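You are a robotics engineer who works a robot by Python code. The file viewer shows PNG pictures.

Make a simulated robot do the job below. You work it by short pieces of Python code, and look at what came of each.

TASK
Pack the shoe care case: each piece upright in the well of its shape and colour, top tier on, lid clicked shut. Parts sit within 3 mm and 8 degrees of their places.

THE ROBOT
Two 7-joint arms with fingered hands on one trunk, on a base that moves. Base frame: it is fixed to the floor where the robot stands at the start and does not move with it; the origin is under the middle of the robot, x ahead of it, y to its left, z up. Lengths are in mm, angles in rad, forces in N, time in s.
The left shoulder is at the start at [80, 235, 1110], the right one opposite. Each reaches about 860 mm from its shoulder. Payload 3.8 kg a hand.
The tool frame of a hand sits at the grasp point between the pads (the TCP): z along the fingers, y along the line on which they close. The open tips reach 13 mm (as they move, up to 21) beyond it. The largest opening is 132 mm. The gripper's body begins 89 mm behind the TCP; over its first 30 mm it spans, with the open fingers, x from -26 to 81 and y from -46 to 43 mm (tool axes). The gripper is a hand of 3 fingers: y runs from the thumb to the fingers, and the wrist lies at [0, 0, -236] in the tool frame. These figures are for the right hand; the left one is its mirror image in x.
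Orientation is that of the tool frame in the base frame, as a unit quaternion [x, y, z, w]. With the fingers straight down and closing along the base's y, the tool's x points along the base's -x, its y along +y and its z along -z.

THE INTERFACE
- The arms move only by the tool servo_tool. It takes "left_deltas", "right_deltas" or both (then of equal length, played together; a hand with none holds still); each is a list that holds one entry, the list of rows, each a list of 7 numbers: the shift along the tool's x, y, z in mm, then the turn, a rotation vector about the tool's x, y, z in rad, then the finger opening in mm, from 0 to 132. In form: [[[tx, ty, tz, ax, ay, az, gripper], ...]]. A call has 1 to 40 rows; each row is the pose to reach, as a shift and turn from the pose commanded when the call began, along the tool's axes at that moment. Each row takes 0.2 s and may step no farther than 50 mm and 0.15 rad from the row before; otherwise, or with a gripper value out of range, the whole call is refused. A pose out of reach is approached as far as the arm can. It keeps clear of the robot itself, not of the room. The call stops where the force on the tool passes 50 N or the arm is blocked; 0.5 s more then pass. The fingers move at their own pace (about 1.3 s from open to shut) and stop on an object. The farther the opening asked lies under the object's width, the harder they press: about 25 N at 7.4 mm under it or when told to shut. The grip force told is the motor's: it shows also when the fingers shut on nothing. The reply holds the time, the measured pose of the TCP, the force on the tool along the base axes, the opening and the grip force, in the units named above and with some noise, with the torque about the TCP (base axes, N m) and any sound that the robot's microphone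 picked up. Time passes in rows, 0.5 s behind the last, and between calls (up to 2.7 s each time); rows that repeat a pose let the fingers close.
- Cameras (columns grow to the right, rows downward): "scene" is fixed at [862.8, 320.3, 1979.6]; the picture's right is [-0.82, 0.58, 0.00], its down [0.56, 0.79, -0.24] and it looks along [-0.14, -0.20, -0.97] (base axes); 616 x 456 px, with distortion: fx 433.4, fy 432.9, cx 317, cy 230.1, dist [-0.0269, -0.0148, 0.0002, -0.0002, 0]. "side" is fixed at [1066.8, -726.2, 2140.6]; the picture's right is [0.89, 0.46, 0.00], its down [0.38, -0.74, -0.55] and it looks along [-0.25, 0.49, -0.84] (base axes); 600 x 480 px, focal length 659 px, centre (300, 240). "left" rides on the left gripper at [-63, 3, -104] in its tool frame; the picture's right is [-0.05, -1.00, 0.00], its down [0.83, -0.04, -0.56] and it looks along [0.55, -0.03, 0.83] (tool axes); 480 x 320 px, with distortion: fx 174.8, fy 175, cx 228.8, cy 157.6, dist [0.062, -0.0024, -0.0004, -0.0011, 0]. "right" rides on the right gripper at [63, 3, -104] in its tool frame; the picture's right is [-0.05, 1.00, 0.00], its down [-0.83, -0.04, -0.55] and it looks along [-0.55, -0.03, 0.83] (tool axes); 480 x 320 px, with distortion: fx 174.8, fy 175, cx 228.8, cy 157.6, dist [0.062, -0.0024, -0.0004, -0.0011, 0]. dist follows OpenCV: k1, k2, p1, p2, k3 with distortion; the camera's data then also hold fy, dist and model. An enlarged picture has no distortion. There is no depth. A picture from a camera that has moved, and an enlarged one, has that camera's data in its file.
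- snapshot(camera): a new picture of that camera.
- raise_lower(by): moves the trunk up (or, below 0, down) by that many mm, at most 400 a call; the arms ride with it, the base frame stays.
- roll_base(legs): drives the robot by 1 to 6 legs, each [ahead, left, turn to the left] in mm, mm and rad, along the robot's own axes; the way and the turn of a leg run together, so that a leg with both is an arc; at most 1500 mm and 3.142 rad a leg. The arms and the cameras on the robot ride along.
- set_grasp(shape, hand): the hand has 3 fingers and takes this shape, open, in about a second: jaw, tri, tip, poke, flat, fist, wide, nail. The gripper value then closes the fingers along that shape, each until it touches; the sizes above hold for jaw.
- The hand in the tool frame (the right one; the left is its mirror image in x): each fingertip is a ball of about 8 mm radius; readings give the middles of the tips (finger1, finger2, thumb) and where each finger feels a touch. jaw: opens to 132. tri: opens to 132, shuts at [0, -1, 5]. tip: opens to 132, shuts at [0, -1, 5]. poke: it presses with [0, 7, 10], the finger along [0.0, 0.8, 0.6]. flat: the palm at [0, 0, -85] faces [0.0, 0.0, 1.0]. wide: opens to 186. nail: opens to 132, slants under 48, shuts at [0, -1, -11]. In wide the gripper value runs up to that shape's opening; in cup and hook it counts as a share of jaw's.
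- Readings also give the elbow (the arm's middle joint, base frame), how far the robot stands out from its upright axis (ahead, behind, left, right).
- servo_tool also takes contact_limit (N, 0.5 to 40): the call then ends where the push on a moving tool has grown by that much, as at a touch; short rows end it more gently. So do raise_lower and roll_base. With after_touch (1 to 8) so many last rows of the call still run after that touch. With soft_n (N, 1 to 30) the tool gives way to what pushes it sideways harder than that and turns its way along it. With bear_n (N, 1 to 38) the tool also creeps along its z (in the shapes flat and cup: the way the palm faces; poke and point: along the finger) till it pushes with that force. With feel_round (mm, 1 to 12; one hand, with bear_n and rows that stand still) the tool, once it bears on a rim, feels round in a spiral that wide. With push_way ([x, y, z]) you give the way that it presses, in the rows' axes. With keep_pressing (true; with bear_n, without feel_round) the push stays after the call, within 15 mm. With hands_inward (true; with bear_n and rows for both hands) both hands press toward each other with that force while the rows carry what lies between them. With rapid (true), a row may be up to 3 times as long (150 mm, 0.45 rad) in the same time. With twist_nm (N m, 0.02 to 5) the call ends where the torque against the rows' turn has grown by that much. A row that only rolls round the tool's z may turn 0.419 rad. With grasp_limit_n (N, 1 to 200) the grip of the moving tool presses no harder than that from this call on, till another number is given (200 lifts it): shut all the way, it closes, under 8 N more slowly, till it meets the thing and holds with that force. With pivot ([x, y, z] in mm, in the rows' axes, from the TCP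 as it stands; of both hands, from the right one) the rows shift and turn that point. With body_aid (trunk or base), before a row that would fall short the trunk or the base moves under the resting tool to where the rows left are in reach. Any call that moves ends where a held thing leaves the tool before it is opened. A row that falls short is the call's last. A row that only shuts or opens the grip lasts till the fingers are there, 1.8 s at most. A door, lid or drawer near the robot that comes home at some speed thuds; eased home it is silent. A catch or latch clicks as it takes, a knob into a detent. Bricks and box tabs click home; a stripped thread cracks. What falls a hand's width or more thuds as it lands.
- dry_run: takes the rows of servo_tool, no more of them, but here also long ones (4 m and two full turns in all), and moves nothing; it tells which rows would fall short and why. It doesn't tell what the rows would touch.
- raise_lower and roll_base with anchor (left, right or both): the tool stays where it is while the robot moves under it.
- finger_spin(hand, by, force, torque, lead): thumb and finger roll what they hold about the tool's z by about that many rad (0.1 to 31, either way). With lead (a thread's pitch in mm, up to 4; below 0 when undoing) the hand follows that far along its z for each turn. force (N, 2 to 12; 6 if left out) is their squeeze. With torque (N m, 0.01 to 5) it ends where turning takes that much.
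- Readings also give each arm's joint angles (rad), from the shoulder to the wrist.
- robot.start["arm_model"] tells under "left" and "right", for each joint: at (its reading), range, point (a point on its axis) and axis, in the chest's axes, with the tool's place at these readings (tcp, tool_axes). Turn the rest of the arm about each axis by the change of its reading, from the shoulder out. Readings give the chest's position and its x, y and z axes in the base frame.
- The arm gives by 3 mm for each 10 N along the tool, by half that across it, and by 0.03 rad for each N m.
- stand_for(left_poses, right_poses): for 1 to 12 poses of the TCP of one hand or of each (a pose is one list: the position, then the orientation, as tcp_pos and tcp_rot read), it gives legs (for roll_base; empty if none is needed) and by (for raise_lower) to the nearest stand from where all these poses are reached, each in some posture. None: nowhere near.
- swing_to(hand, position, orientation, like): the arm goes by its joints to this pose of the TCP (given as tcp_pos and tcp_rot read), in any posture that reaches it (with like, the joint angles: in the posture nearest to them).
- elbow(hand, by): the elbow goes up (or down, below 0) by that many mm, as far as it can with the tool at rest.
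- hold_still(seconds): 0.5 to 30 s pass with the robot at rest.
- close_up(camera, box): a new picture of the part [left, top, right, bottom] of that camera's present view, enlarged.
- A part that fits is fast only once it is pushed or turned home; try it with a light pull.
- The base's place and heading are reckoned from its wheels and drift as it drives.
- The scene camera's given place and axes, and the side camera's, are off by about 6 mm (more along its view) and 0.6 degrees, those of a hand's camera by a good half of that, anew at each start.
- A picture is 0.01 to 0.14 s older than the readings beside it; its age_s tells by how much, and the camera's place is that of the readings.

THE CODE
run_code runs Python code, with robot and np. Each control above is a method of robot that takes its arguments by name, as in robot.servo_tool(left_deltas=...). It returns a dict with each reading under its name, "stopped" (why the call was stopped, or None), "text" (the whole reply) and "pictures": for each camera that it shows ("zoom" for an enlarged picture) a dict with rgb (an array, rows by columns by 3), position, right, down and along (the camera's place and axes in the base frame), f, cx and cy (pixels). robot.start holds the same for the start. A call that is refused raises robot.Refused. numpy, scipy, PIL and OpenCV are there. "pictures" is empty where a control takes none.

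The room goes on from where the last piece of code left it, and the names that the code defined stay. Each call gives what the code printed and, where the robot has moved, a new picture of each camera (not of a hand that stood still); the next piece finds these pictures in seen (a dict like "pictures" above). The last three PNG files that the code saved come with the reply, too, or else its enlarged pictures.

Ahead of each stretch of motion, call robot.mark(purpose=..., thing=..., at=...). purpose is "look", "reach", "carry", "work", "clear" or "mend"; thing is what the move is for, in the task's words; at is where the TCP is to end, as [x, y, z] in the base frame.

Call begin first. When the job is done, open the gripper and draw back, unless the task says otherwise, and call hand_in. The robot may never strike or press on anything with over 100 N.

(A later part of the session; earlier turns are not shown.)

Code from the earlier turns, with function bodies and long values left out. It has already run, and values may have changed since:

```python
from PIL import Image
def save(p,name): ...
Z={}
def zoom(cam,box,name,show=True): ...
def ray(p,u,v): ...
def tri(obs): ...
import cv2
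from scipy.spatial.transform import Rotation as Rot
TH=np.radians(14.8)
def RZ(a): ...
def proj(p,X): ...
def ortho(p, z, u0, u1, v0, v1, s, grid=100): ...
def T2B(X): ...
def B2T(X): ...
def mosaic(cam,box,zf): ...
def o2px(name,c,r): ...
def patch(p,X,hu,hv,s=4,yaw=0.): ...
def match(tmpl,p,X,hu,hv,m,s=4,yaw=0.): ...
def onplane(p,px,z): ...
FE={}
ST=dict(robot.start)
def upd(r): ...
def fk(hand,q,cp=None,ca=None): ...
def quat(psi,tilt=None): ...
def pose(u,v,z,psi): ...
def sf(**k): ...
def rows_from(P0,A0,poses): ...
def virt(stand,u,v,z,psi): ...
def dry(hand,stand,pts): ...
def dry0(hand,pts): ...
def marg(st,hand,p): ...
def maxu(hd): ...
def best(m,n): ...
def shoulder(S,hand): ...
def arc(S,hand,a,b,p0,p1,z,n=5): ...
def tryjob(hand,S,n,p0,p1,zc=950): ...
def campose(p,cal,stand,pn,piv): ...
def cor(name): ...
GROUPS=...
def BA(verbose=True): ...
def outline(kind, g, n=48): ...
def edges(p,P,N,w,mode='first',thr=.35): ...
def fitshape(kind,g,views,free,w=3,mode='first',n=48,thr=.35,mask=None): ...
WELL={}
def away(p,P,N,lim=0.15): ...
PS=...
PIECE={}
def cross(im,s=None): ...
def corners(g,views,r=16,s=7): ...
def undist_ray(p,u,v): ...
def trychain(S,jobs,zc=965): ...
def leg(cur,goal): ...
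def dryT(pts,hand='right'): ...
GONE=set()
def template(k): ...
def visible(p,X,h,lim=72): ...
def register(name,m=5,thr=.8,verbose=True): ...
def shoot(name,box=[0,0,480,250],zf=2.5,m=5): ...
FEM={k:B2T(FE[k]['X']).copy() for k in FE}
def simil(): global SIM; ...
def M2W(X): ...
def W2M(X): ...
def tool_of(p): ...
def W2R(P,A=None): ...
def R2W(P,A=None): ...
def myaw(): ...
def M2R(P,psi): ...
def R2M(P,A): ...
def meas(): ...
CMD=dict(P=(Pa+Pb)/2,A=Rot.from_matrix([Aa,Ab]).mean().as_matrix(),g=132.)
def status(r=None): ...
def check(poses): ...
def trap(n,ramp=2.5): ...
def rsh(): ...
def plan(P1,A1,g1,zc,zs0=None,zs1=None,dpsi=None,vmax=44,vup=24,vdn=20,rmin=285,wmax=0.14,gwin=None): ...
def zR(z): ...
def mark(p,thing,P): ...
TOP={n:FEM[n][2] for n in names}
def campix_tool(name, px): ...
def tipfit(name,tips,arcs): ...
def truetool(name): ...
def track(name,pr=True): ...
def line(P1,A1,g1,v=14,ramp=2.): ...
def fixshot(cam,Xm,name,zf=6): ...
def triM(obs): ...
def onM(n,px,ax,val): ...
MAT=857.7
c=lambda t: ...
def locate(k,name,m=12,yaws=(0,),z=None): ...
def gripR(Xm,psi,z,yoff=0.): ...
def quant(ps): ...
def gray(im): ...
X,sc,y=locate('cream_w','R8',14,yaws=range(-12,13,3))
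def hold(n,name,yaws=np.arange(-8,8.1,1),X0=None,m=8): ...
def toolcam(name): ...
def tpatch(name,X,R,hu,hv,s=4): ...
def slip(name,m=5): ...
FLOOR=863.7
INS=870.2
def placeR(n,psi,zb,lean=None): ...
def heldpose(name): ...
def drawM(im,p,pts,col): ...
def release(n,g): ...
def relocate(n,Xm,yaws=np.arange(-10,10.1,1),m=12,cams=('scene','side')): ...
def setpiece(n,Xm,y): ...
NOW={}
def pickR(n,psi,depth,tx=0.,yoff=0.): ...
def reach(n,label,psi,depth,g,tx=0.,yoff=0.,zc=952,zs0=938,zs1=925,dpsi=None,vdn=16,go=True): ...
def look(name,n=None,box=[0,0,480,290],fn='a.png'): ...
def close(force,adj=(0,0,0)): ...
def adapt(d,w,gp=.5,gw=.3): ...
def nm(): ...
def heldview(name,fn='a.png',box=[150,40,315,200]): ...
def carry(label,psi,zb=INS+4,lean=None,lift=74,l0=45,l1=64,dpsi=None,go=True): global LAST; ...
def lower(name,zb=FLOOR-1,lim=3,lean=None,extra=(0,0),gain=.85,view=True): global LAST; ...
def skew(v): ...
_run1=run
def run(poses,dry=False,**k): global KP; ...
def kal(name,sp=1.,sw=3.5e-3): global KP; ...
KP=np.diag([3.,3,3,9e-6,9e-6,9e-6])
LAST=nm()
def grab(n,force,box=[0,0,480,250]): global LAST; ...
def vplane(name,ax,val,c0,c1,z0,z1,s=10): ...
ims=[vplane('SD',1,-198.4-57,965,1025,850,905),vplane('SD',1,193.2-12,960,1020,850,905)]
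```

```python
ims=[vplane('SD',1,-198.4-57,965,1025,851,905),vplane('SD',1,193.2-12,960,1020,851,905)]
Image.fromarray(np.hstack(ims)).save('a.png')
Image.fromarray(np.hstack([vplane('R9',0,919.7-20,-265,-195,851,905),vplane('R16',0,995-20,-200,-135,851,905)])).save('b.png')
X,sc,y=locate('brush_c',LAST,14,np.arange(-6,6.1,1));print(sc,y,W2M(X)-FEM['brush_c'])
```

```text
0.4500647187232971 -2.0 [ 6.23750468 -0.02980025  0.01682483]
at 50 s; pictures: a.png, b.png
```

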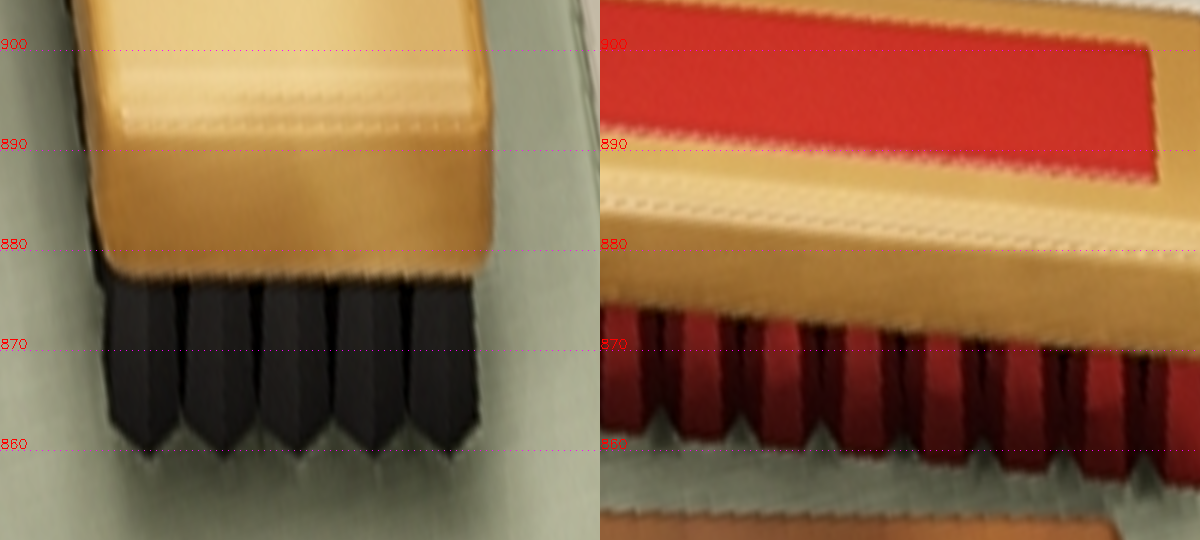

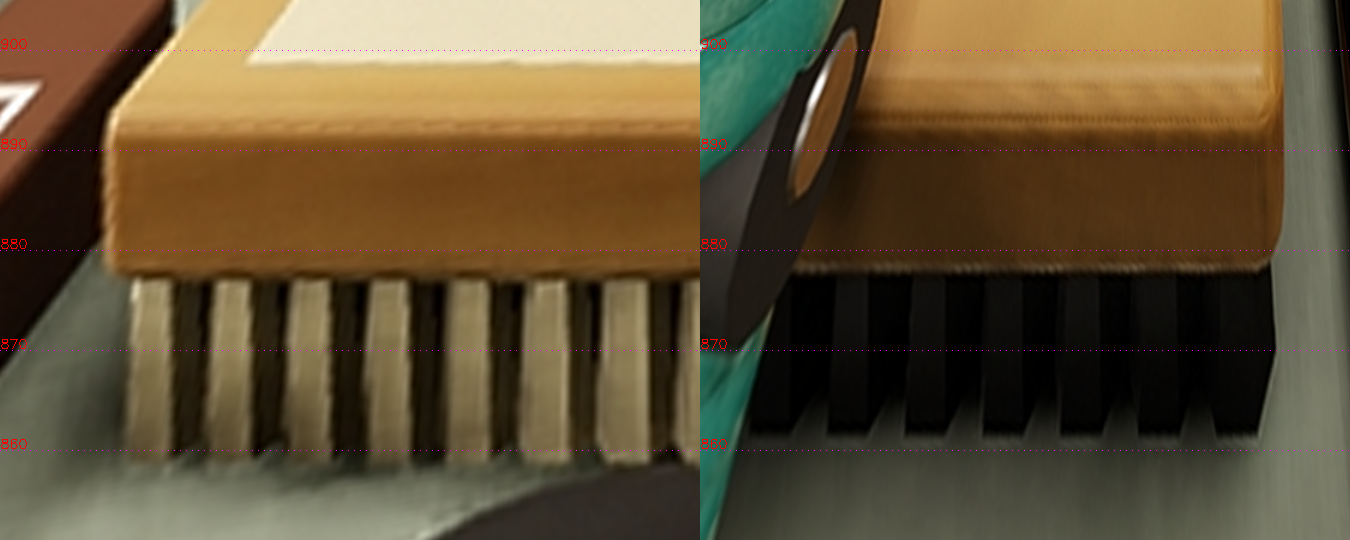

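```python
def tipov(name,tips,r=8):
    p=toolcam(name);ims=[]
    for X in tips:
        X=np.array(X,float);d=X-p['position'];D=np.linalg.norm(d);d/=D;e1=np.cross(p['down'],d);e1/=np.linalg.norm(e1);e2=np.cross(d,e1)
        a=np.arange(-15,15,.1);A_,B_=np.meshgrid(a,a);q=proj(p,X+A_[...,None]*e1+B_[...,None]*e2).astype(np.float32)
        im=cv2.remap(p['rgb'],q[...,0],q[...,1],cv2.INTER_CUBIC);cv2.circle(im,(150,150),r*10,(255,0,0),1,cv2.LINE_AA);ims.append(im)
    return np.hstack(ims)
Image.fromarray(np.vstack([tipov('R1',[[12,74,5],[-12,74,5],[0,-75,4]]),tipov('R16',[[12,35,5],[-12,35,5],[0,-36,4]]),tipov('R3',[[12,15.2,5],[-12,15.2,5],[0,-16,4]])])).save('a.png')
ims=[]
for cam in('side','scene'):
    z=fixshot(cam,[918,-200,915],'f');p=cor('f');Pw,Aw=truetool(LAST);im=cv2.resize(z['rgb'][140:340,200:400],None,fx=3,fy=3,interpolation=cv2.INTER_CUBIC)
    for X in([12,8,5],[-12,8,5],[0,-9,4]):
        q=(proj(p,Pw+Aw@X)-[200,140]+.5)*3-.5;cv2.circle(im,(int(q[0]*16),int(q[1]*16)),int(48*8*p['f']/((Pw-p['position'])@p['along'])),(255,0,0),1,cv2.LINE_AA,4)
    ims.append(im)
Image.fromarray(np.hstack(ims)).save('b.png')
```

```text
at 50 s; pictures: a.png, b.png
```

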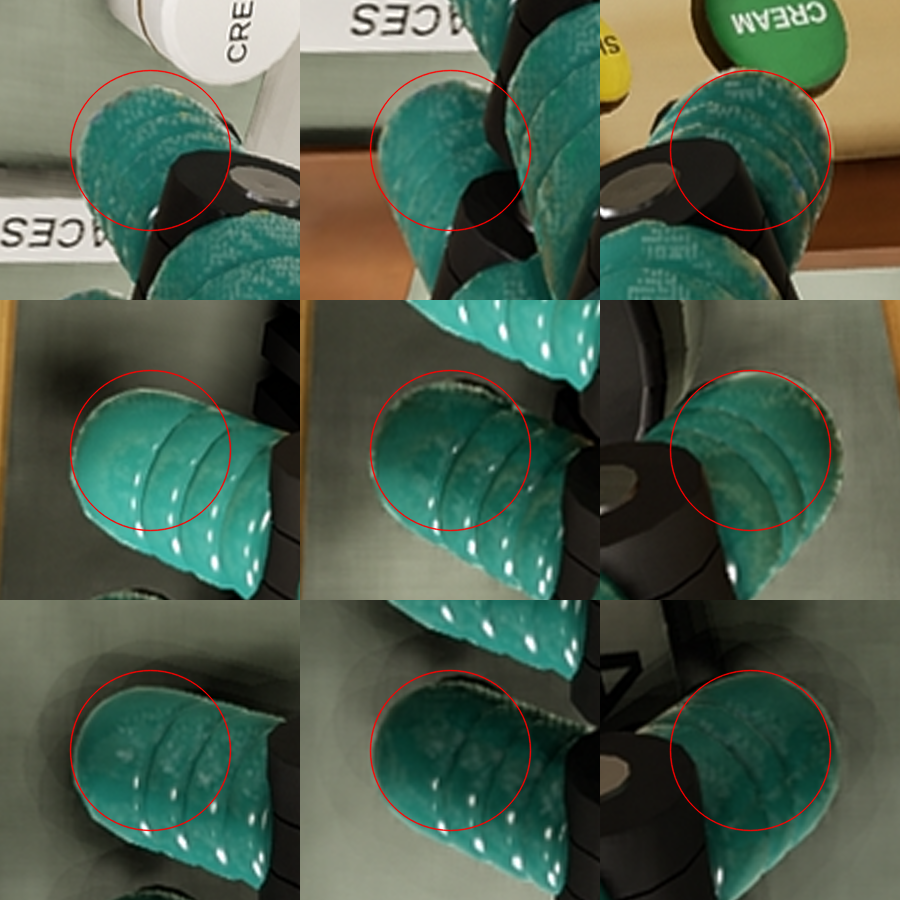

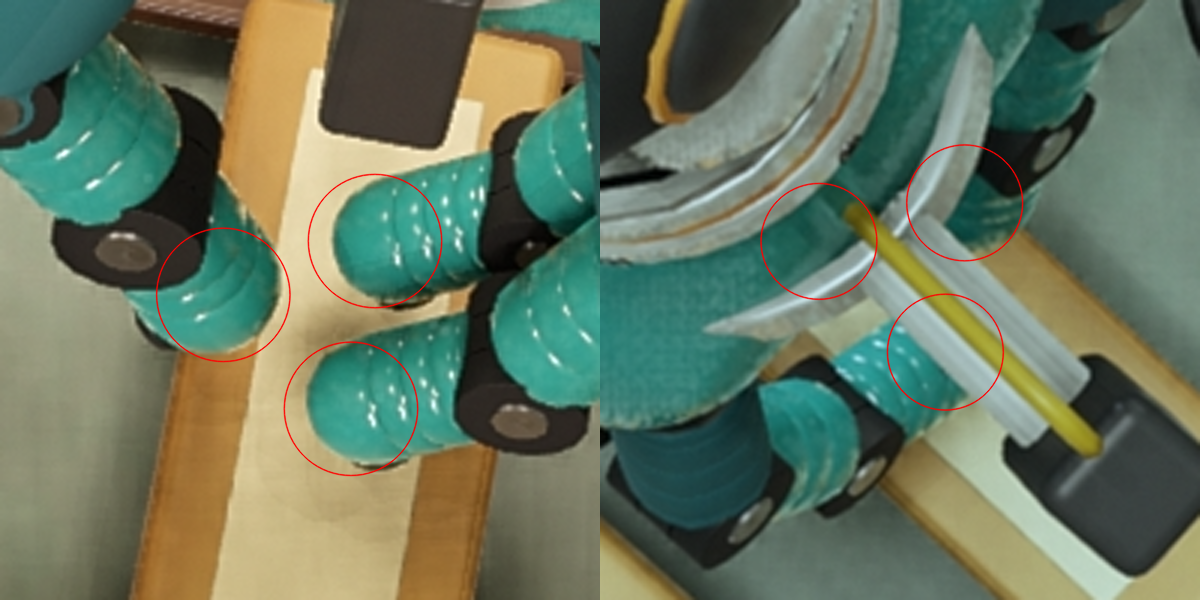

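```python
def fitM(kind,g,views,free,**k):
    # fitshape works in the table frame of the present world; convert
    g=np.array(g,float);h=g.copy();h[:3]=B2T(M2W(g[:3]));h[3]+=myaw()-TH;h[4:]*=SIM[0]
    h,e,m=fitshape(kind,h,views,free,**k);h[:3]=W2M(T2B(h[:3]));h[3]-=myaw()-TH;h[4:]/=SIM[0];return h,e,m
g0=PIECE['brush_c'].copy();g0[0]+=6.5;g0[3]=np.radians(-1.5)
for v in([LAST],['f']):
    g,e,m=fitM('r',g0,v,[0,1,3],w=3,mode='max',n=80);print(v,g[:3].round(1),np.degrees(g[3]).round(2),round(e,2),m)
fixshot('side',[918,-200,900],'f2');g2,e,m=fitM('r',g0,[LAST,'f','f2'],[0,1,3],w=3,mode='max',n=80);print(g2[:3].round(1),np.degrees(g2[3]).round(2),round(e,2),m)
im=Z[LAST]['rgb'].copy();drawM(im,cor(LAST),outline('r',g2,80)[0],(255,0,0));Image.fromarray(im[:550,300:900]).save('a.png')
```

```text
['R18'] [ 925.8 -198.6  893.9] -1.99 0.1 79
['f'] [ 926.2 -197.6  893.9] -0.43 0.5 78
[ 925.7 -198.6  893.9] -1.95 0.21 220
at 50 s; pictures: a.png
```

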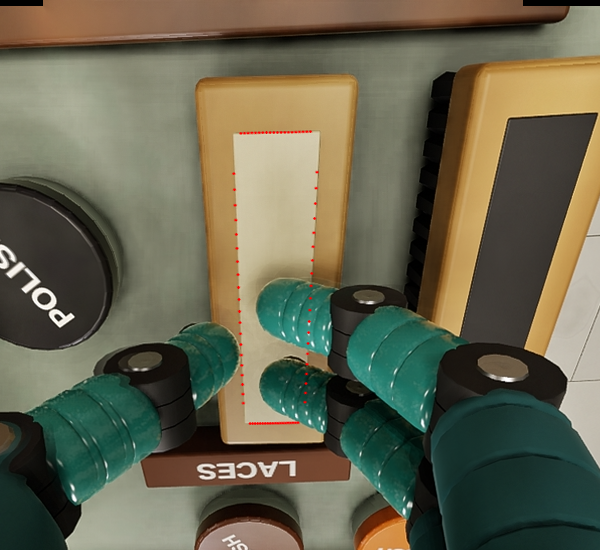

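```python
def rebase(name):
    global KP
    P,A=W2R(*truetool(name));CMD.update(P=P,A=A);KP=np.diag([1.,1,1,6e-6,6e-6,6e-6])
rebase(LAST);CMD['g']=0.
setpiece('brush_c',FEM['brush_c']+np.r_[g2[:2]-PIECE['brush_c'][:2],0],np.degrees(g2[3]-PIECE['brush_c'][3]))
P,A=pickR('brush_c',-90,10.2,tx=-1.,yoff=-.3)
ps=[(CMD['P'],CMD['A'],51.)];CMD['g']=51.;l=line(P,A,51.,v=10)
ps+=[(np.r_[(CMD['P']+(P-CMD['P'])*min(1,(i+1)/2))[:2],p[0][2]],p[1],51.) for i,p in enumerate(l)]
print(run(ps,dry=True));mark('mend','cream brush',P);run(ps)
LAST=nm();look(LAST,'brush_c');kal(LAST)
```

```text
every row is in reach
t 52.7 M [ 926.4 -197.8  888.2] psi -91.9 tilt [ 1.03 -0.23] meas-cmd [0.2 0.9 0.1] [-3. -1.  1.] w 49.6 ff 0.0 F [0.1, -0.5, -0.3] T [0.0, -0.04, 0.01] q [1.861, 0.991, -1.333, 0.852, 1.656, -1.56, 0.297]
  | right joints allow a turn about the tool's z of: [2.618, -3.316]
  | stops so far: 1
R19 labels 4 / 4 rms 0.3 pn [-0.8 -0.3  1.2 -0.7 -0.1 -0.7]
true M [ 925.4 -198.   888.3] -91.81 [ 1.02 -0.29] true-cmd [-0.7  0.4  0.2] [-4.3 -1.4  2.4]
label score 0.91 yaw -2.0654405806423646 centre in tool [-0.7  0.4 -5.4] moved [-0.1 -0.1 -0. ]
at 53 s; pictures: scene, right, side, a.png
```

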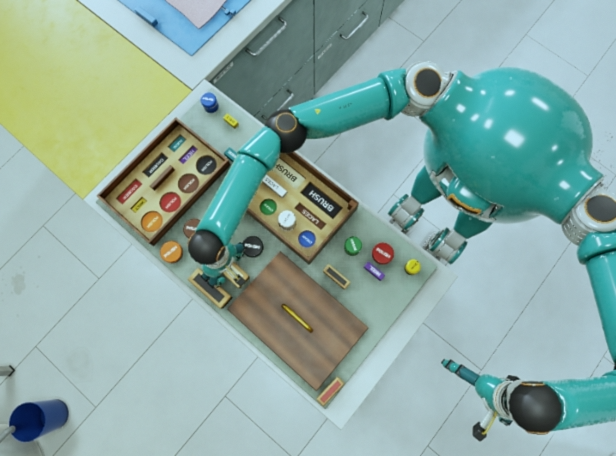

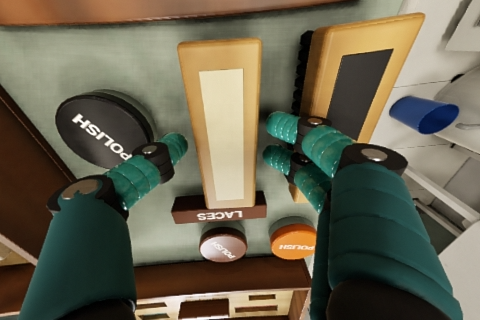

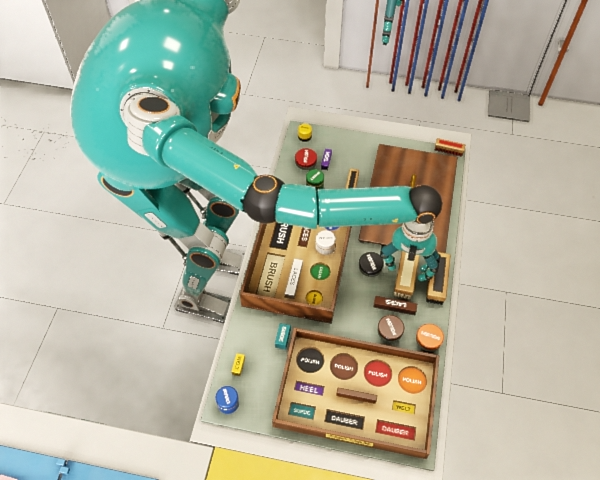

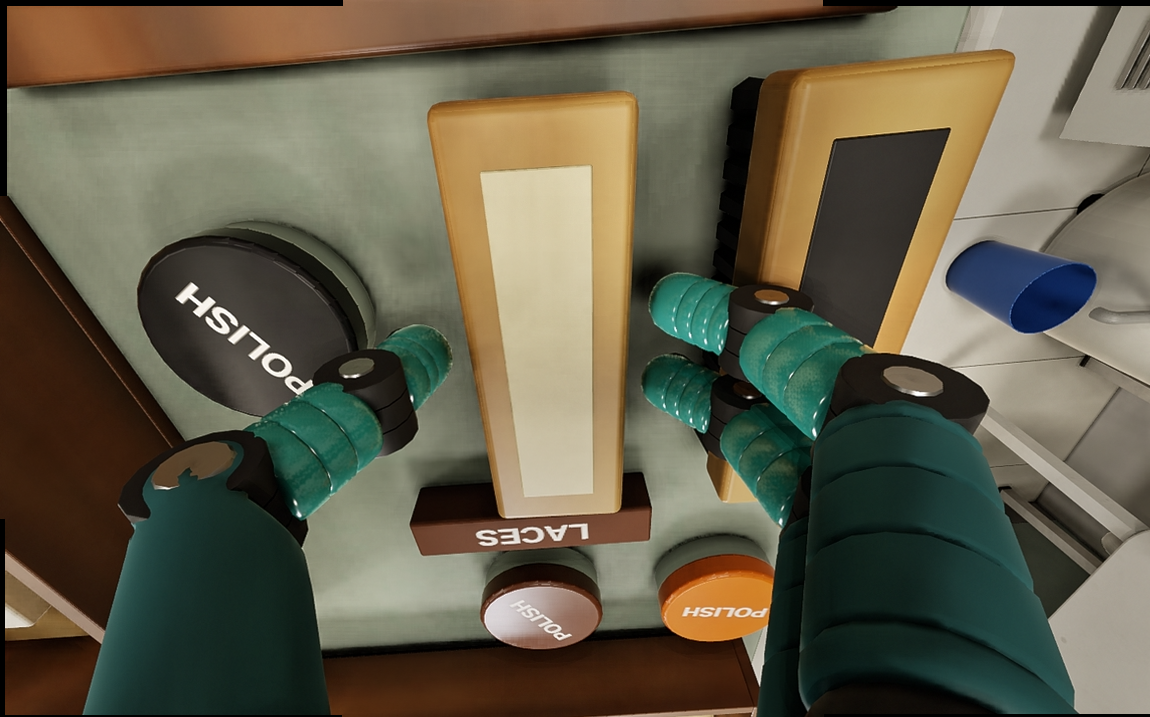

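```python
grab('brush_c',7.8);heldview(LAST)
```

```text
t 54.0 M [ 926.2 -197.7  888.1] psi -91.9 tilt [ 1.03 -0.23] meas-cmd [ 0.4  0.8 -0.1] [-2. -1.  0.] w 35.5 ff 7.9 F [-0.7, -0.1, -1.1] T [-0.02, 0.0, -0.02] q [1.861, 0.991, -1.333, 0.852, 1.656, -1.56, 0.297]
  | right_mean force: [-0.09, 0.04, 0.1]
  | right_touch: [[11.8, 20.6, 5.4], [-12.4, 19.9, 4.4], [0.0, -20.3, 3.9]]
  | right joints allow a turn about the tool's z of: [2.618, -3.316]
  | stops so far: 1
[[12.0, 26.1, 5.5], [-12.5, 26.0, 5.5], [-1.0, -27.2, 4.7]]
R20 labels 2 / 2 rms 0.38 pn [-0.8 -0.4  1.1 -0.5  0.1 -0.4]
true M [ 925.2 -197.9  888.1] -91.77 [ 0.98 -0.27] true-cmd [-0.5  0.3 -0.1] [-2.7 -0.2  2.3]
held brush_c score 0.93 yaw -2.0654405806423646 centre in tool [-0.8  0.3 -5.6] moved [ 5.8 -0.  -0. ]
at 54 s; pictures: scene, right, side, a.png
```

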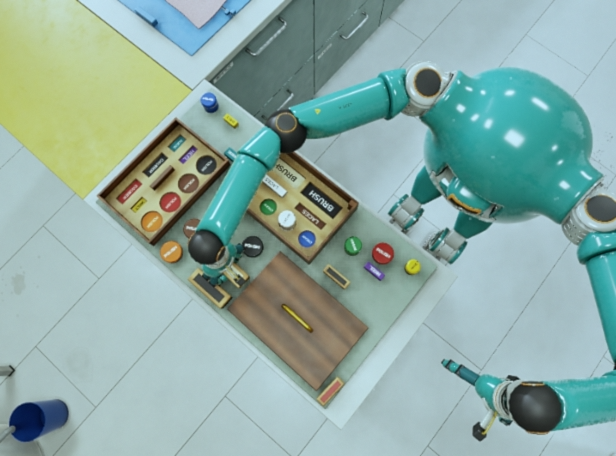

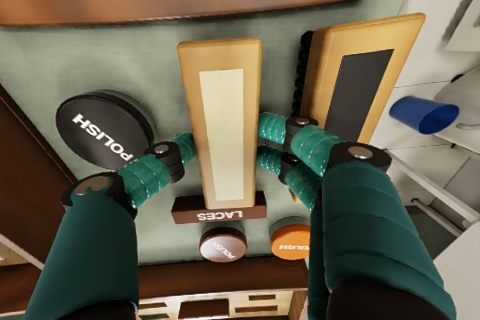

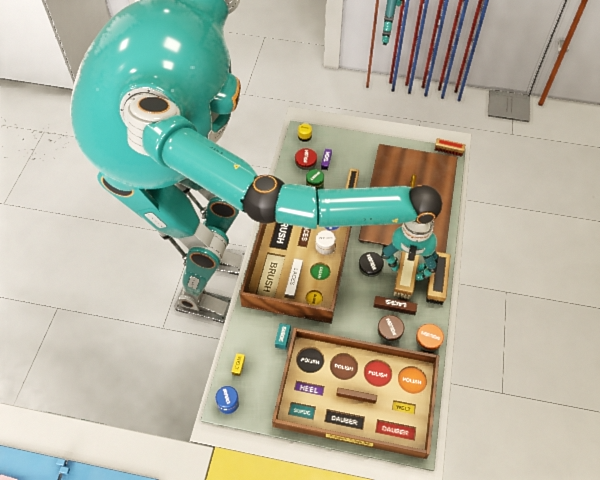

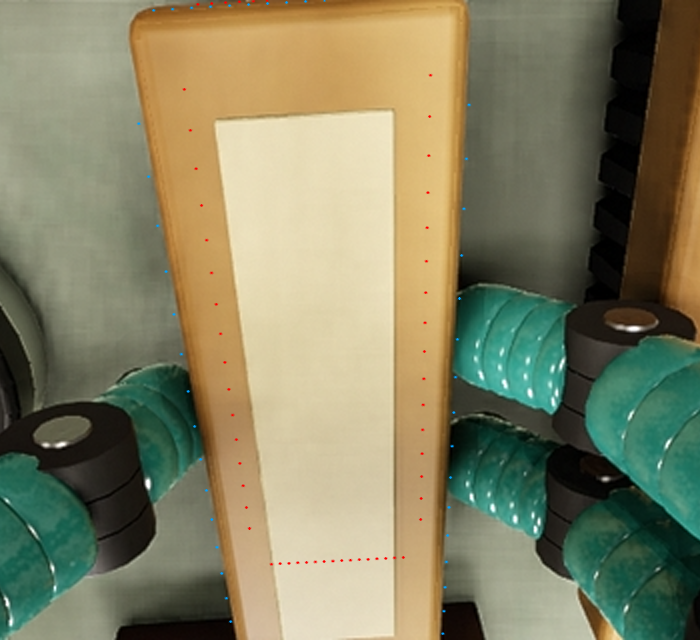

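```python
carry('cream brush',-90,zb=INS+6.5,lean=(0,8,0),lift=80,l0=30,l1=70)
a=fixshot('side',[620,-267,900],'f');save(a,'b.png')
```

```text
17 every row is in reach
t 57.7 M [ 634.9 -264.9  907. ] psi -89.9 tilt [-6.95 -0.18] meas-cmd [0.4 1.7 0.1] [ 1. -1. -3.] w 35.3 ff 7.6 F [0.5, 0.5, -1.8] T [-0.02, 0.0, 0.0] q [1.649, 1.888, -1.265, 2.07, 1.866, -1.511, 0.564]
  | right_touch: [[11.8, 19.6, 4.4], [-11.6, 20.1, 5.0], [-0.2, -19.2, 3.7]]
  | right joints allow a turn about the tool's z of: [2.443, -3.491]
  | stops so far: 1
R21 labels 2 / 2 rms 0.94 pn [-0.8  0.2  0.9 -1.5  0.4  1.1]
true M [ 634.2 -264.5  906.4] -89.9 [-6.89 -0.25] true-cmd [-0.4  1.9 -0.4] [-0.2 -1.9 -3.3]
slip score 0.96 yaw 0.0 shift in tool [0. 0. 0.]
underside minus well [0.12 1.97] z 876.3 yaw -0.19 lean [7.87 0.01]
at 58 s; pictures: scene, right, side, a.png, b.png
```

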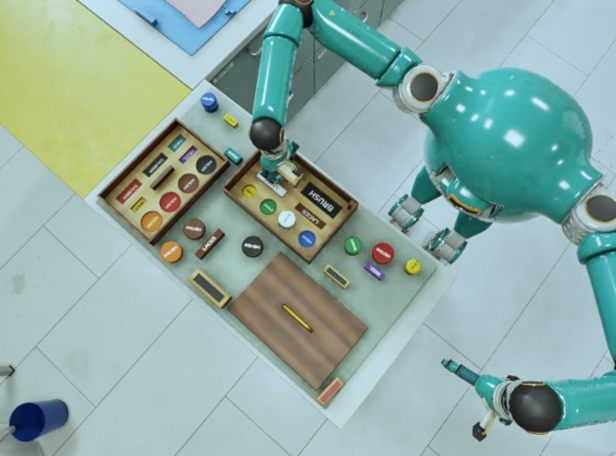

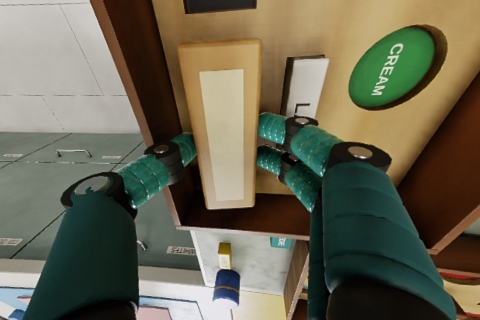

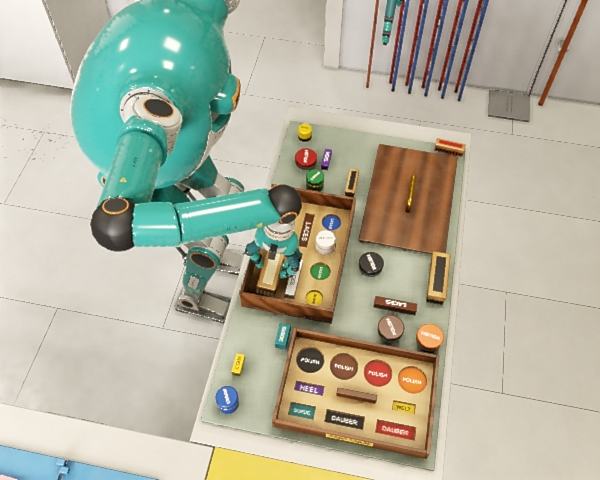

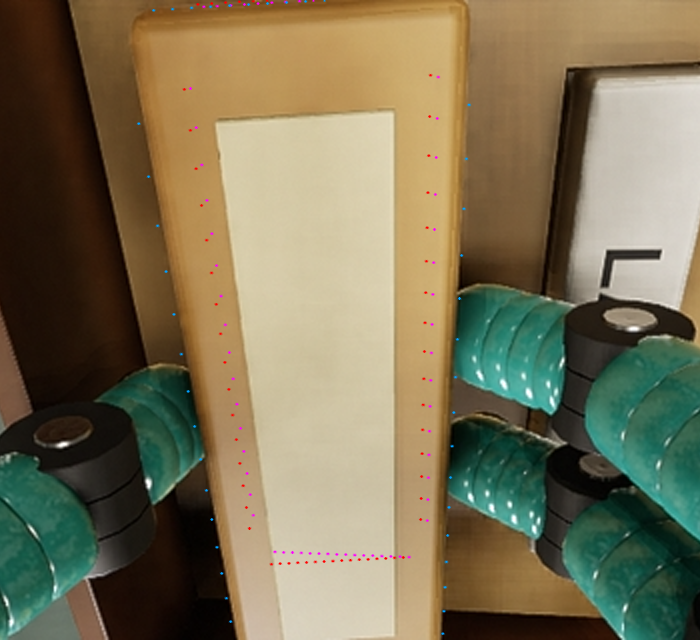

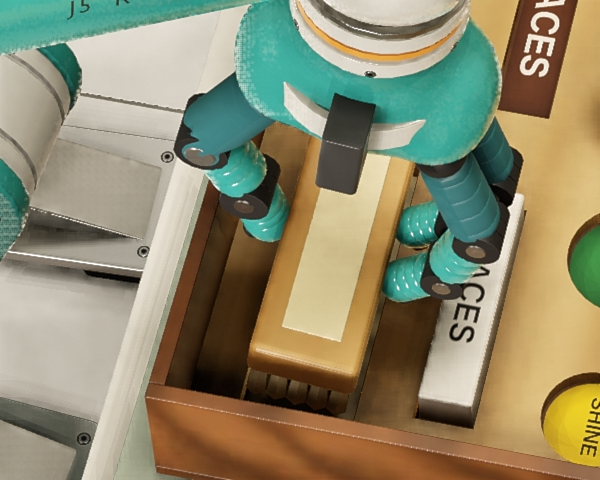

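```python
WELL['brush_c'][:2]=[629.9,-267.1]
r=lower(LAST,865.6,lim=3,lean=(0,8,0),extra=(-.4,0),gain=.8,view=False)
a=fixshot('side',[620,-267,900],'f');save(a,'b.png')
```

```text
underside minus well [0.3  1.82] z 876.3 yaw -0.19 lean [7.87 0.01]
t 59.2 M [ 634.3 -267.2  897.1] psi -90.0 tilt [-6.79 -0.2 ] meas-cmd [0.5 0.9 0.8] [ 1. -3. -4.] w 35.3 ff 8.0 F [0.1, -0.1, 0.2] T [0.01, 0.0, -0.02] q [1.628, 1.888, -1.278, 2.073, 1.85, -1.484, 0.557]
  | right_touch: [[11.7, 19.1, 4.7], [-11.6, 20.4, 4.9], [0.5, -20.0, 3.8]]
  | right joints allow a turn about the tool's z of: [2.443, -3.491]
  | stops so far: 1
R22 labels 1 / 1 rms 0.11 pn [ 0.1 -0.3  0.1 -0.1 -0.1 -0.1]
true M [ 633.6 -266.9  895.6] -89.89 [-6.9  -0.19] true-cmd [-0.2  1.1 -0.7] [ 0.8 -1.5 -3.1]
slip score 0.96 yaw 0.0 shift in tool [0. 0. 0.]
underside minus well [-0.26 -0.51] z 865.4 yaw -0.18 lean [ 7.88 -0.05]
at 59 s; pictures: scene, right, side, b.png
```

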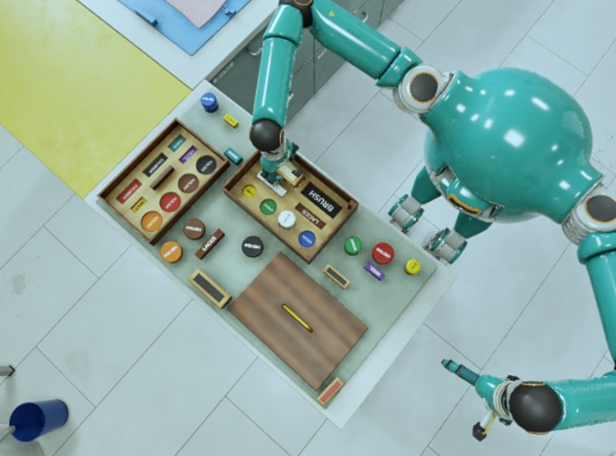

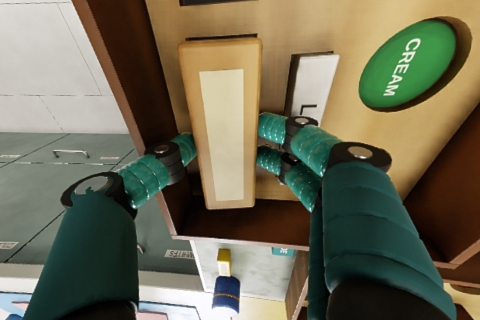

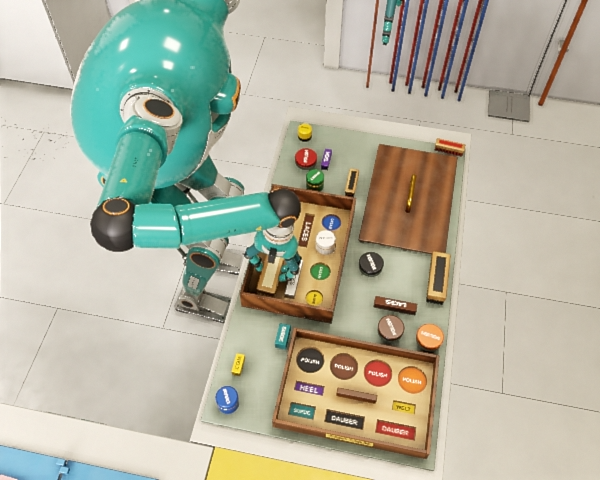

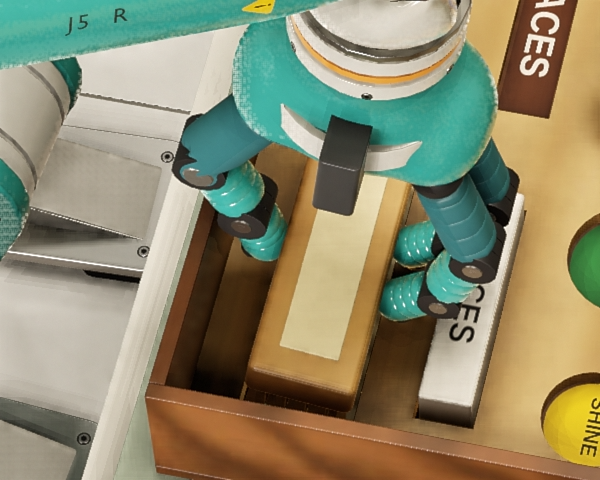

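```python
kal(LAST);release('cream brush',44);GONE.add('w_brush_c')
a=fixshot('side',[620,-267,900],'f');save(a,'b.png')
ps=reach('cream_b','blue cream jar',-25,9,58,yoff=.7,zc=955,zs0=940,zs1=930,go=False)
```

```text
t 60.5 M [ 635.7 -267.3  896.1] psi -90.0 tilt [-6.79 -0.2 ] meas-cmd [2.1 0.6 0.2] [ 1. -3. -3.] w 43.1 ff 0.1 F [2.4, 1.8, -1.0] T [0.02, 0.04, 0.01] q [1.628, 1.887, -1.276, 2.07, 1.85, -1.484, 0.557]
  | right_mean force: [1.12, 0.3, 0.07]
  | right_touch: [-, -, [-0.6, -46.1, -10.5]]
  | right joints allow a turn about the tool's z of: [2.443, -3.491]
  | stops so far: 1
17 every row is in reach
at 60 s; pictures: scene, right, side, b.png
```

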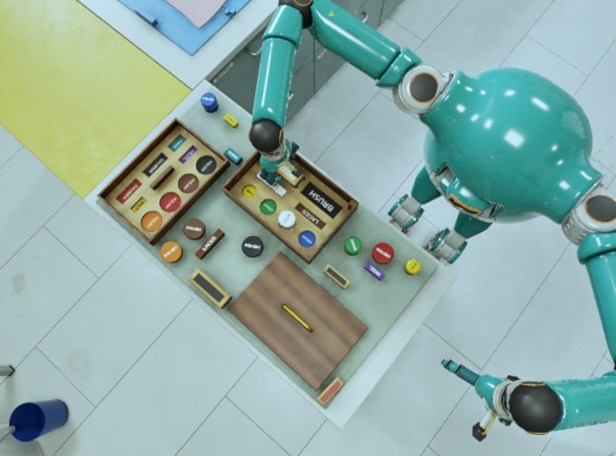

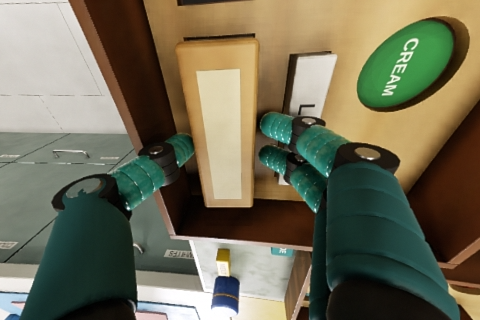

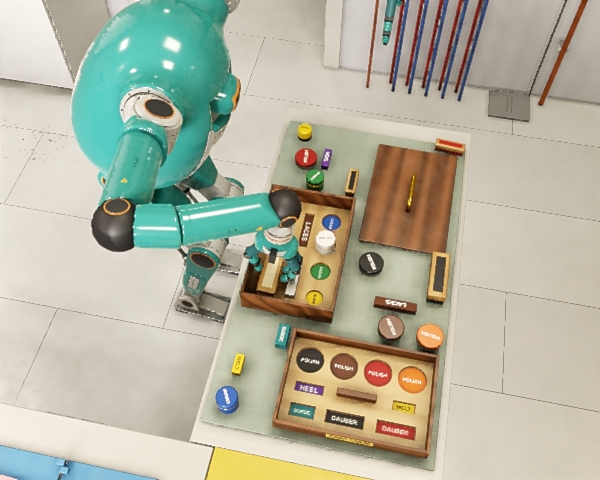

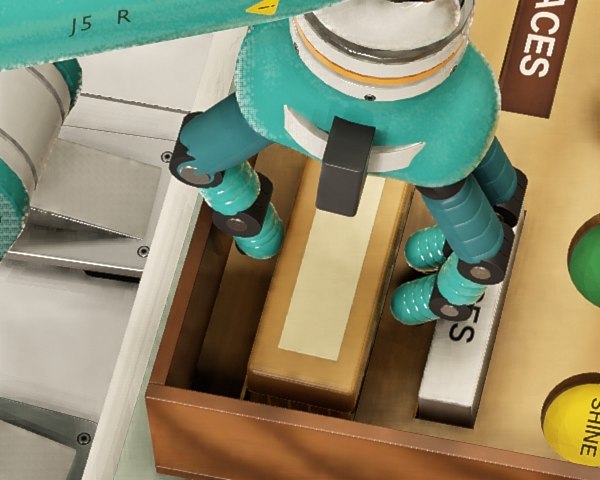

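```python
reach('cream_b','blue cream jar',-25,9,58,yoff=.7,zc=955,zs0=940,zs1=930)
LAST=nm();look(LAST,'cream_b');kal(LAST)
def seat(n,cams=('scene','side')):
    g=WELL[n];X0=np.array([g[0],g[1],TOP[n]-MAT+FLOOR-.6]);kind=PS[n.split('_')[0]][0];obs=[]
    for cam in cams:
        fixshot(cam,X0,'f_'+cam)
        ys=np.arange(0,360,4) if kind=='c' else np.r_[[b+np.arange(-4,4.1,1) for b in(0,90,180,270)]].ravel()
        X,sc,y=locate(n,'f_'+cam,6,ys,M2W(X0))
        if X is None or sc<.6: print(cam,'not seen',round(sc,2));continue
        X,sc,y=locate(n,'f_'+cam,2,y+np.arange(-2,2.1,.5),X);obs.append(('f_'+cam,*proj(cor('f_'+cam),X)))
        off=np.r_[PIECE[n][:2]-FEM[n][:2],0]@RZ(np.radians(y)).T;print(n,cam,round(sc,2),'yaw',y,'off',(W2M(X)+off-X0).round(1))
    if len(obs)==2:
        X,e=triM(obs);print(n,'top minus seated',(X+off-X0).round(1),e)
seat('brush_c');seat('laces_w');seat('cream_w')
fixshot('scene',[680,-230,890],'f',4.5);save(Z['f'],'b.png')
```

```text
17 every row is in reach
t 64.4 M [ 615.9 -566.   892.9] psi -25.1 tilt [0. 0.] meas-cmd [ 1.7 -0.  -1.2] [ 0.  0. -2.] w 57.1 ff 0.1 F [-0.1, -0.4, 0.0] T [-0.04, 0.04, -0.03] q [1.534, 1.986, -1.534, 1.189, 2.03, -1.349, -1.628]
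  | right joints allow a turn about the tool's z of: [4.538, -1.222]
  | stops so far: 1
R23 labels 1 / 1 rms 0.27 pn [-1.4  0.1 -0.2  0.   0.3  0.2]
true M [ 613.8 -566.2  893. ] -25.11 [ 0.09 -0.05] true-cmd [-0.2 -0.7 -1.1] [-0.5 -1.7 -1.9]
label score 0.95 yaw 0.0 centre in tool [ 0.2  1.8 -5.9] moved [-0.2  0.4  0. ]
brush_c scene 0.99 yaw 0.0 off [ 1.4 -0.7 -0. ]
brush_c side 0.98 yaw 180.0 off [ 1.2 -0.1  0. ]
brush_c top minus seated [ 1.7 -0.9  1.3] [0.3, 0.3]
laces_w scene 1.0 yaw -0.5 off [0.2 0.1 0. ]
laces_w side 0.99 yaw -0.5 off [0.3 0.7 0. ]
laces_w top minus seated [0.4 0.3 0.6] [0.0, 0.0]
cream_w scene 0.99 yaw 0.0 off [-1.6 -0.8 -0. ]
cream_w side 0.99 yaw 0.0 off [-1.7 -0.4 -0. ]
cream_w top minus seated [-1.6 -0.6  0.4] [0.1, 0.1]
at 64 s; pictures: scene, right, side, a.png, b.png
```

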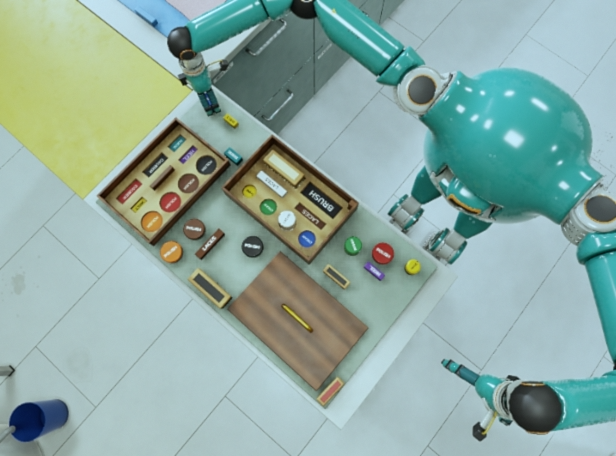

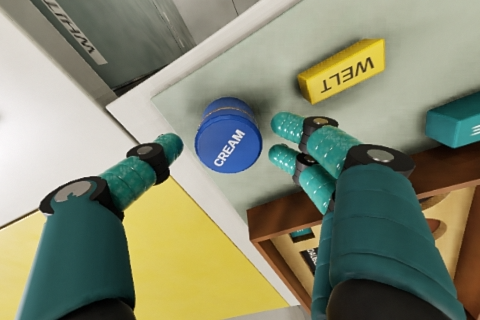

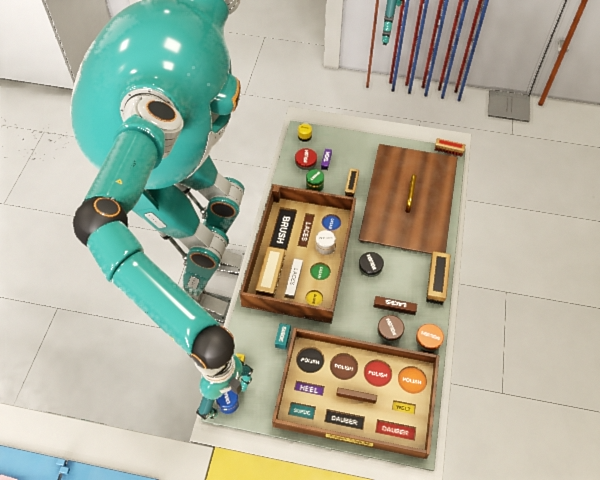

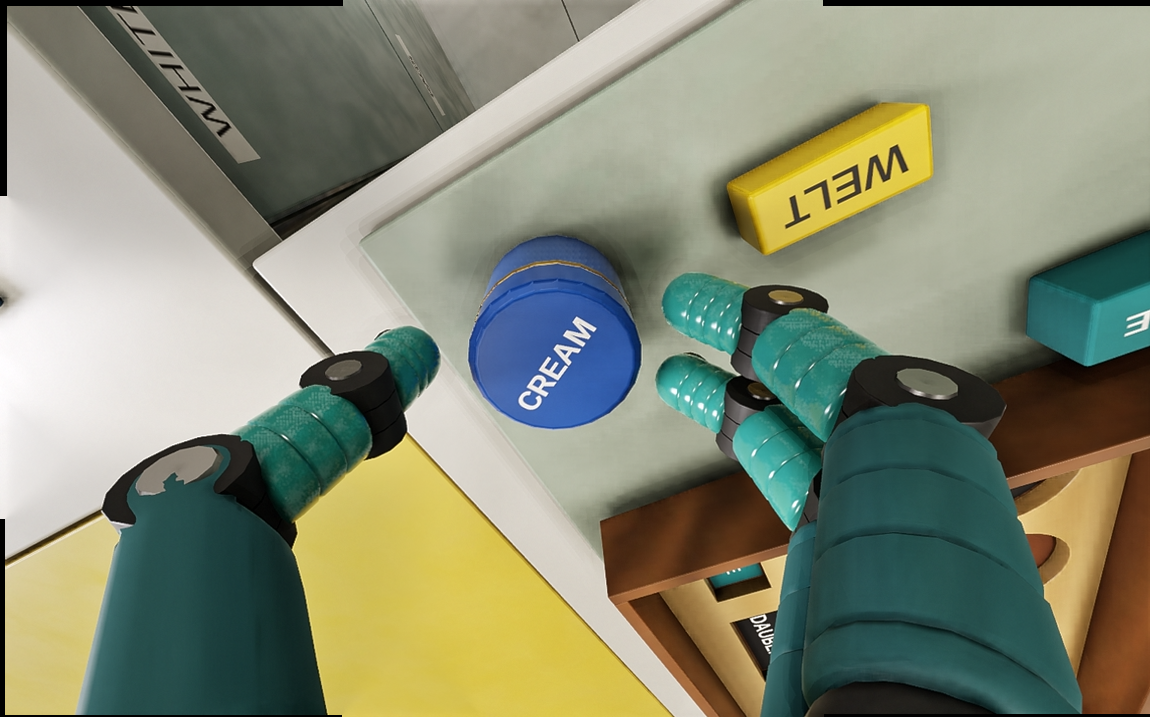

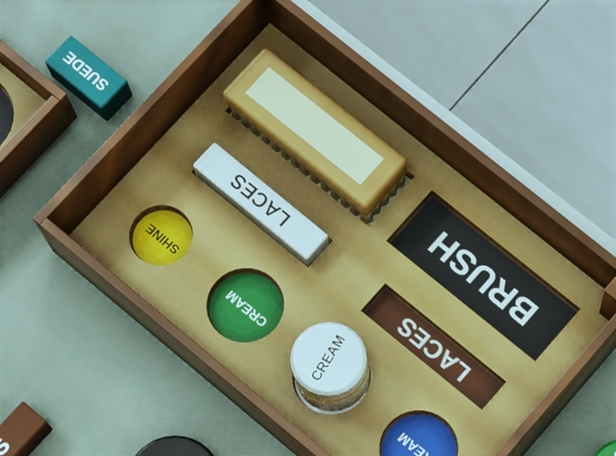

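```python
CASEW=GROUPS[0];TIERW=GROUPS[1]
def boxshift(keys,center):
    for cam in('scene','side'):
        fixshot(cam,center,'f_'+cam,3.6);p=cor('f_'+cam);out={}
        for k in keys:
            if k in GONE or not visible(p,FE[k]['X'],FE[k]['h']): continue
            X,sc=match(template(k),p,FE[k]['X'],*FE[k]['h'],5)
            if sc>.85: out[k]=(W2M(X)-FEM[k])[:2].round(2).tolist()
        print(cam,out)
boxshift(CASEW,[683,-199,865])
g0=PIECE['brush_c'].copy();g0[:3]=[631,-267.5,900]
fixshot('scene',g0[:3],'f1');fixshot('side',g0[:3],'f2')
g,e,m=fitM('r',g0,['f1','f2'],[0,1,2,3],w=3,mode='max',n=80);print(g.round(2),e,m,'expected z',PIECE['brush_c'][2]-MAT+863.6)
P_,N_=outline('r',g,80)
for s in(1,-1):
    gg,e,m=fitM('r',g,['f1','f2'],[1,2],w=2,mode='max',n=160,mask=lambda p,P,N:abs(N[1])>.9 and s*(P[0]-B2T(M2W(g[:3]))[0])>2);print(s,gg[:3].round(2),m)
Image.fromarray(np.hstack([Z['f1']['rgb'],Z['f2']['rgb'][:456]])).save('a.png')
```

```text
scene {'w_cream_b': [0.09, -0.1], 'w_cream_g': [0.03, -0.06], 'w_shine': [-0.07, -0.18], 'w_laces_b': [0.04, -0.1], 'w_brush_k': [0.07, -0.06]}
side {'w_cream_b': [-0.19, 0.13], 'w_cream_g': [-0.2, 0.18], 'w_shine': [-0.25, 0.12], 'w_laces_b': [-0.22, 0.12], 'w_brush_k': [-0.19, 0.16]}
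[ 631.31 -267.54  899.78    0.     10.79   45.57] 0.09654587864580935 160 expected z 899.7718414305657
1 [ 631.31 -267.53  899.78] 62
-1 [ 631.31 -267.56  899.83] 62
at 64 s; pictures: a.png
```

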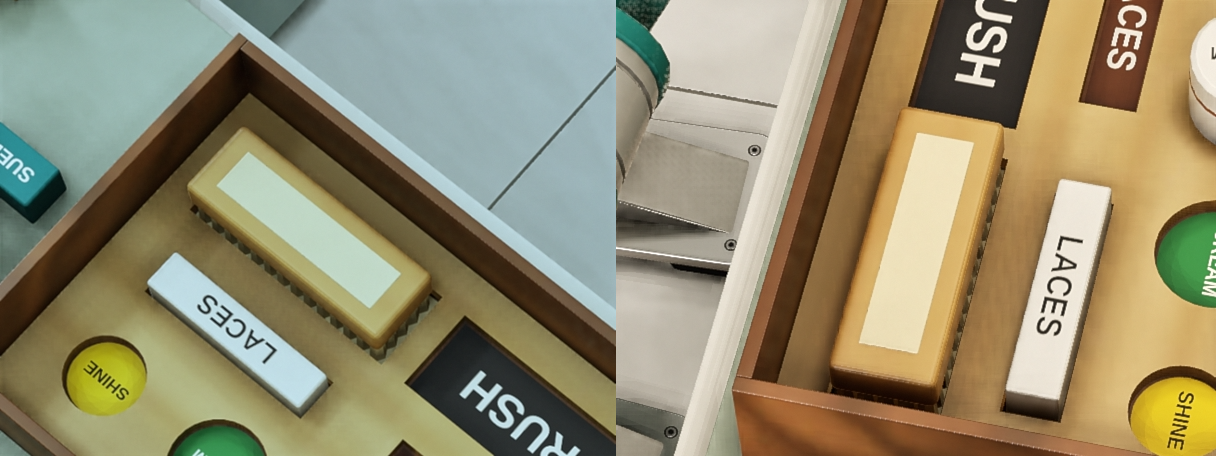

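```python
FLOOR=863.6
if grab('cream_b',7.5):
    carry('blue cream jar',58,zb=INS+5.5,lean=(3.5,-3.5,0),lift=76,l0=35,l1=66)
```

```text
t 66.0 M [ 615.8 -566.2  892.5] psi -25.1 tilt [0. 0.] meas-cmd [ 1.9 -0.  -1.1] [-0.  0. -1.] w 36.7 ff 7.4 F [-0.5, 0.2, 0.3] T [0.02, -0.07, -0.04] q [1.534, 1.986, -1.534, 1.19, 2.03, -1.347, -1.628]
  | right_mean force: [-0.25, 0.04, 0.01]
  | right_touch: [[8.8, 19.6, 5.0], [-8.9, 20.5, 4.2], [-0.3, -20.7, 3.7]]
  | right joints allow a turn about the tool's z of: [4.538, -1.222]
  | stops so far: 1
[[12.5, 26.0, 5.4], [-11.8, 25.8, 4.7], [0.2, -27.0, 3.9]]
R24 labels 1 / 1 rms 0.27 pn [-1.4  0.1 -0.2  0.   0.3  0.2]
true M [ 613.7 -566.4  892.6] -25.13 [ 0.1  -0.07] true-cmd [-0.1 -0.8 -1. ] [-1.1 -1.5 -1.9]
held cream_b score 0.97 yaw 0.0 centre in tool [ 0.1  1.2 -6.3] moved [-0.4 -0.4 -0. ]
21 every row is in reach
t 70.5 M [735.7 -98.5 910.8] psi 57.9 tilt [3.6  3.65] meas-cmd [0.4 0.7 0.3] [ 1. -0. -2.] w 36.7 ff 7.8 F [0.7, 0.4, -0.4] T [0.0, 0.01, -0.01] q [1.876, 1.443, -1.304, 2.016, 1.744, -1.431, -1.587]
  | right_touch: [[8.6, 19.6, 4.8], [-8.8, 19.6, 5.1], [-0.2, -21.0, 3.3]]
  | right joints allow a turn about the tool's z of: [4.538, -1.396]
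  | stops so far: 1
R25 labels 2 / 2 rms 0.31 pn [ 0.1  0.5 -0.1 -0.1 -0.3 -0.1]
true M [736.1 -98.2 912.1] 57.9 [3.67 3.63] true-cmd [0.7 1.1 1.5] [ 1.3 -1.3 -2.6]
slip score 0.98 yaw 0.0 shift in tool [-0.11 -0.23  0.  ]
underside minus well [1.23 0.91] z 877.3 yaw -6.91 lean [-3.59 -3.54]
at 71 s; pictures: scene, right, side, a.png
```

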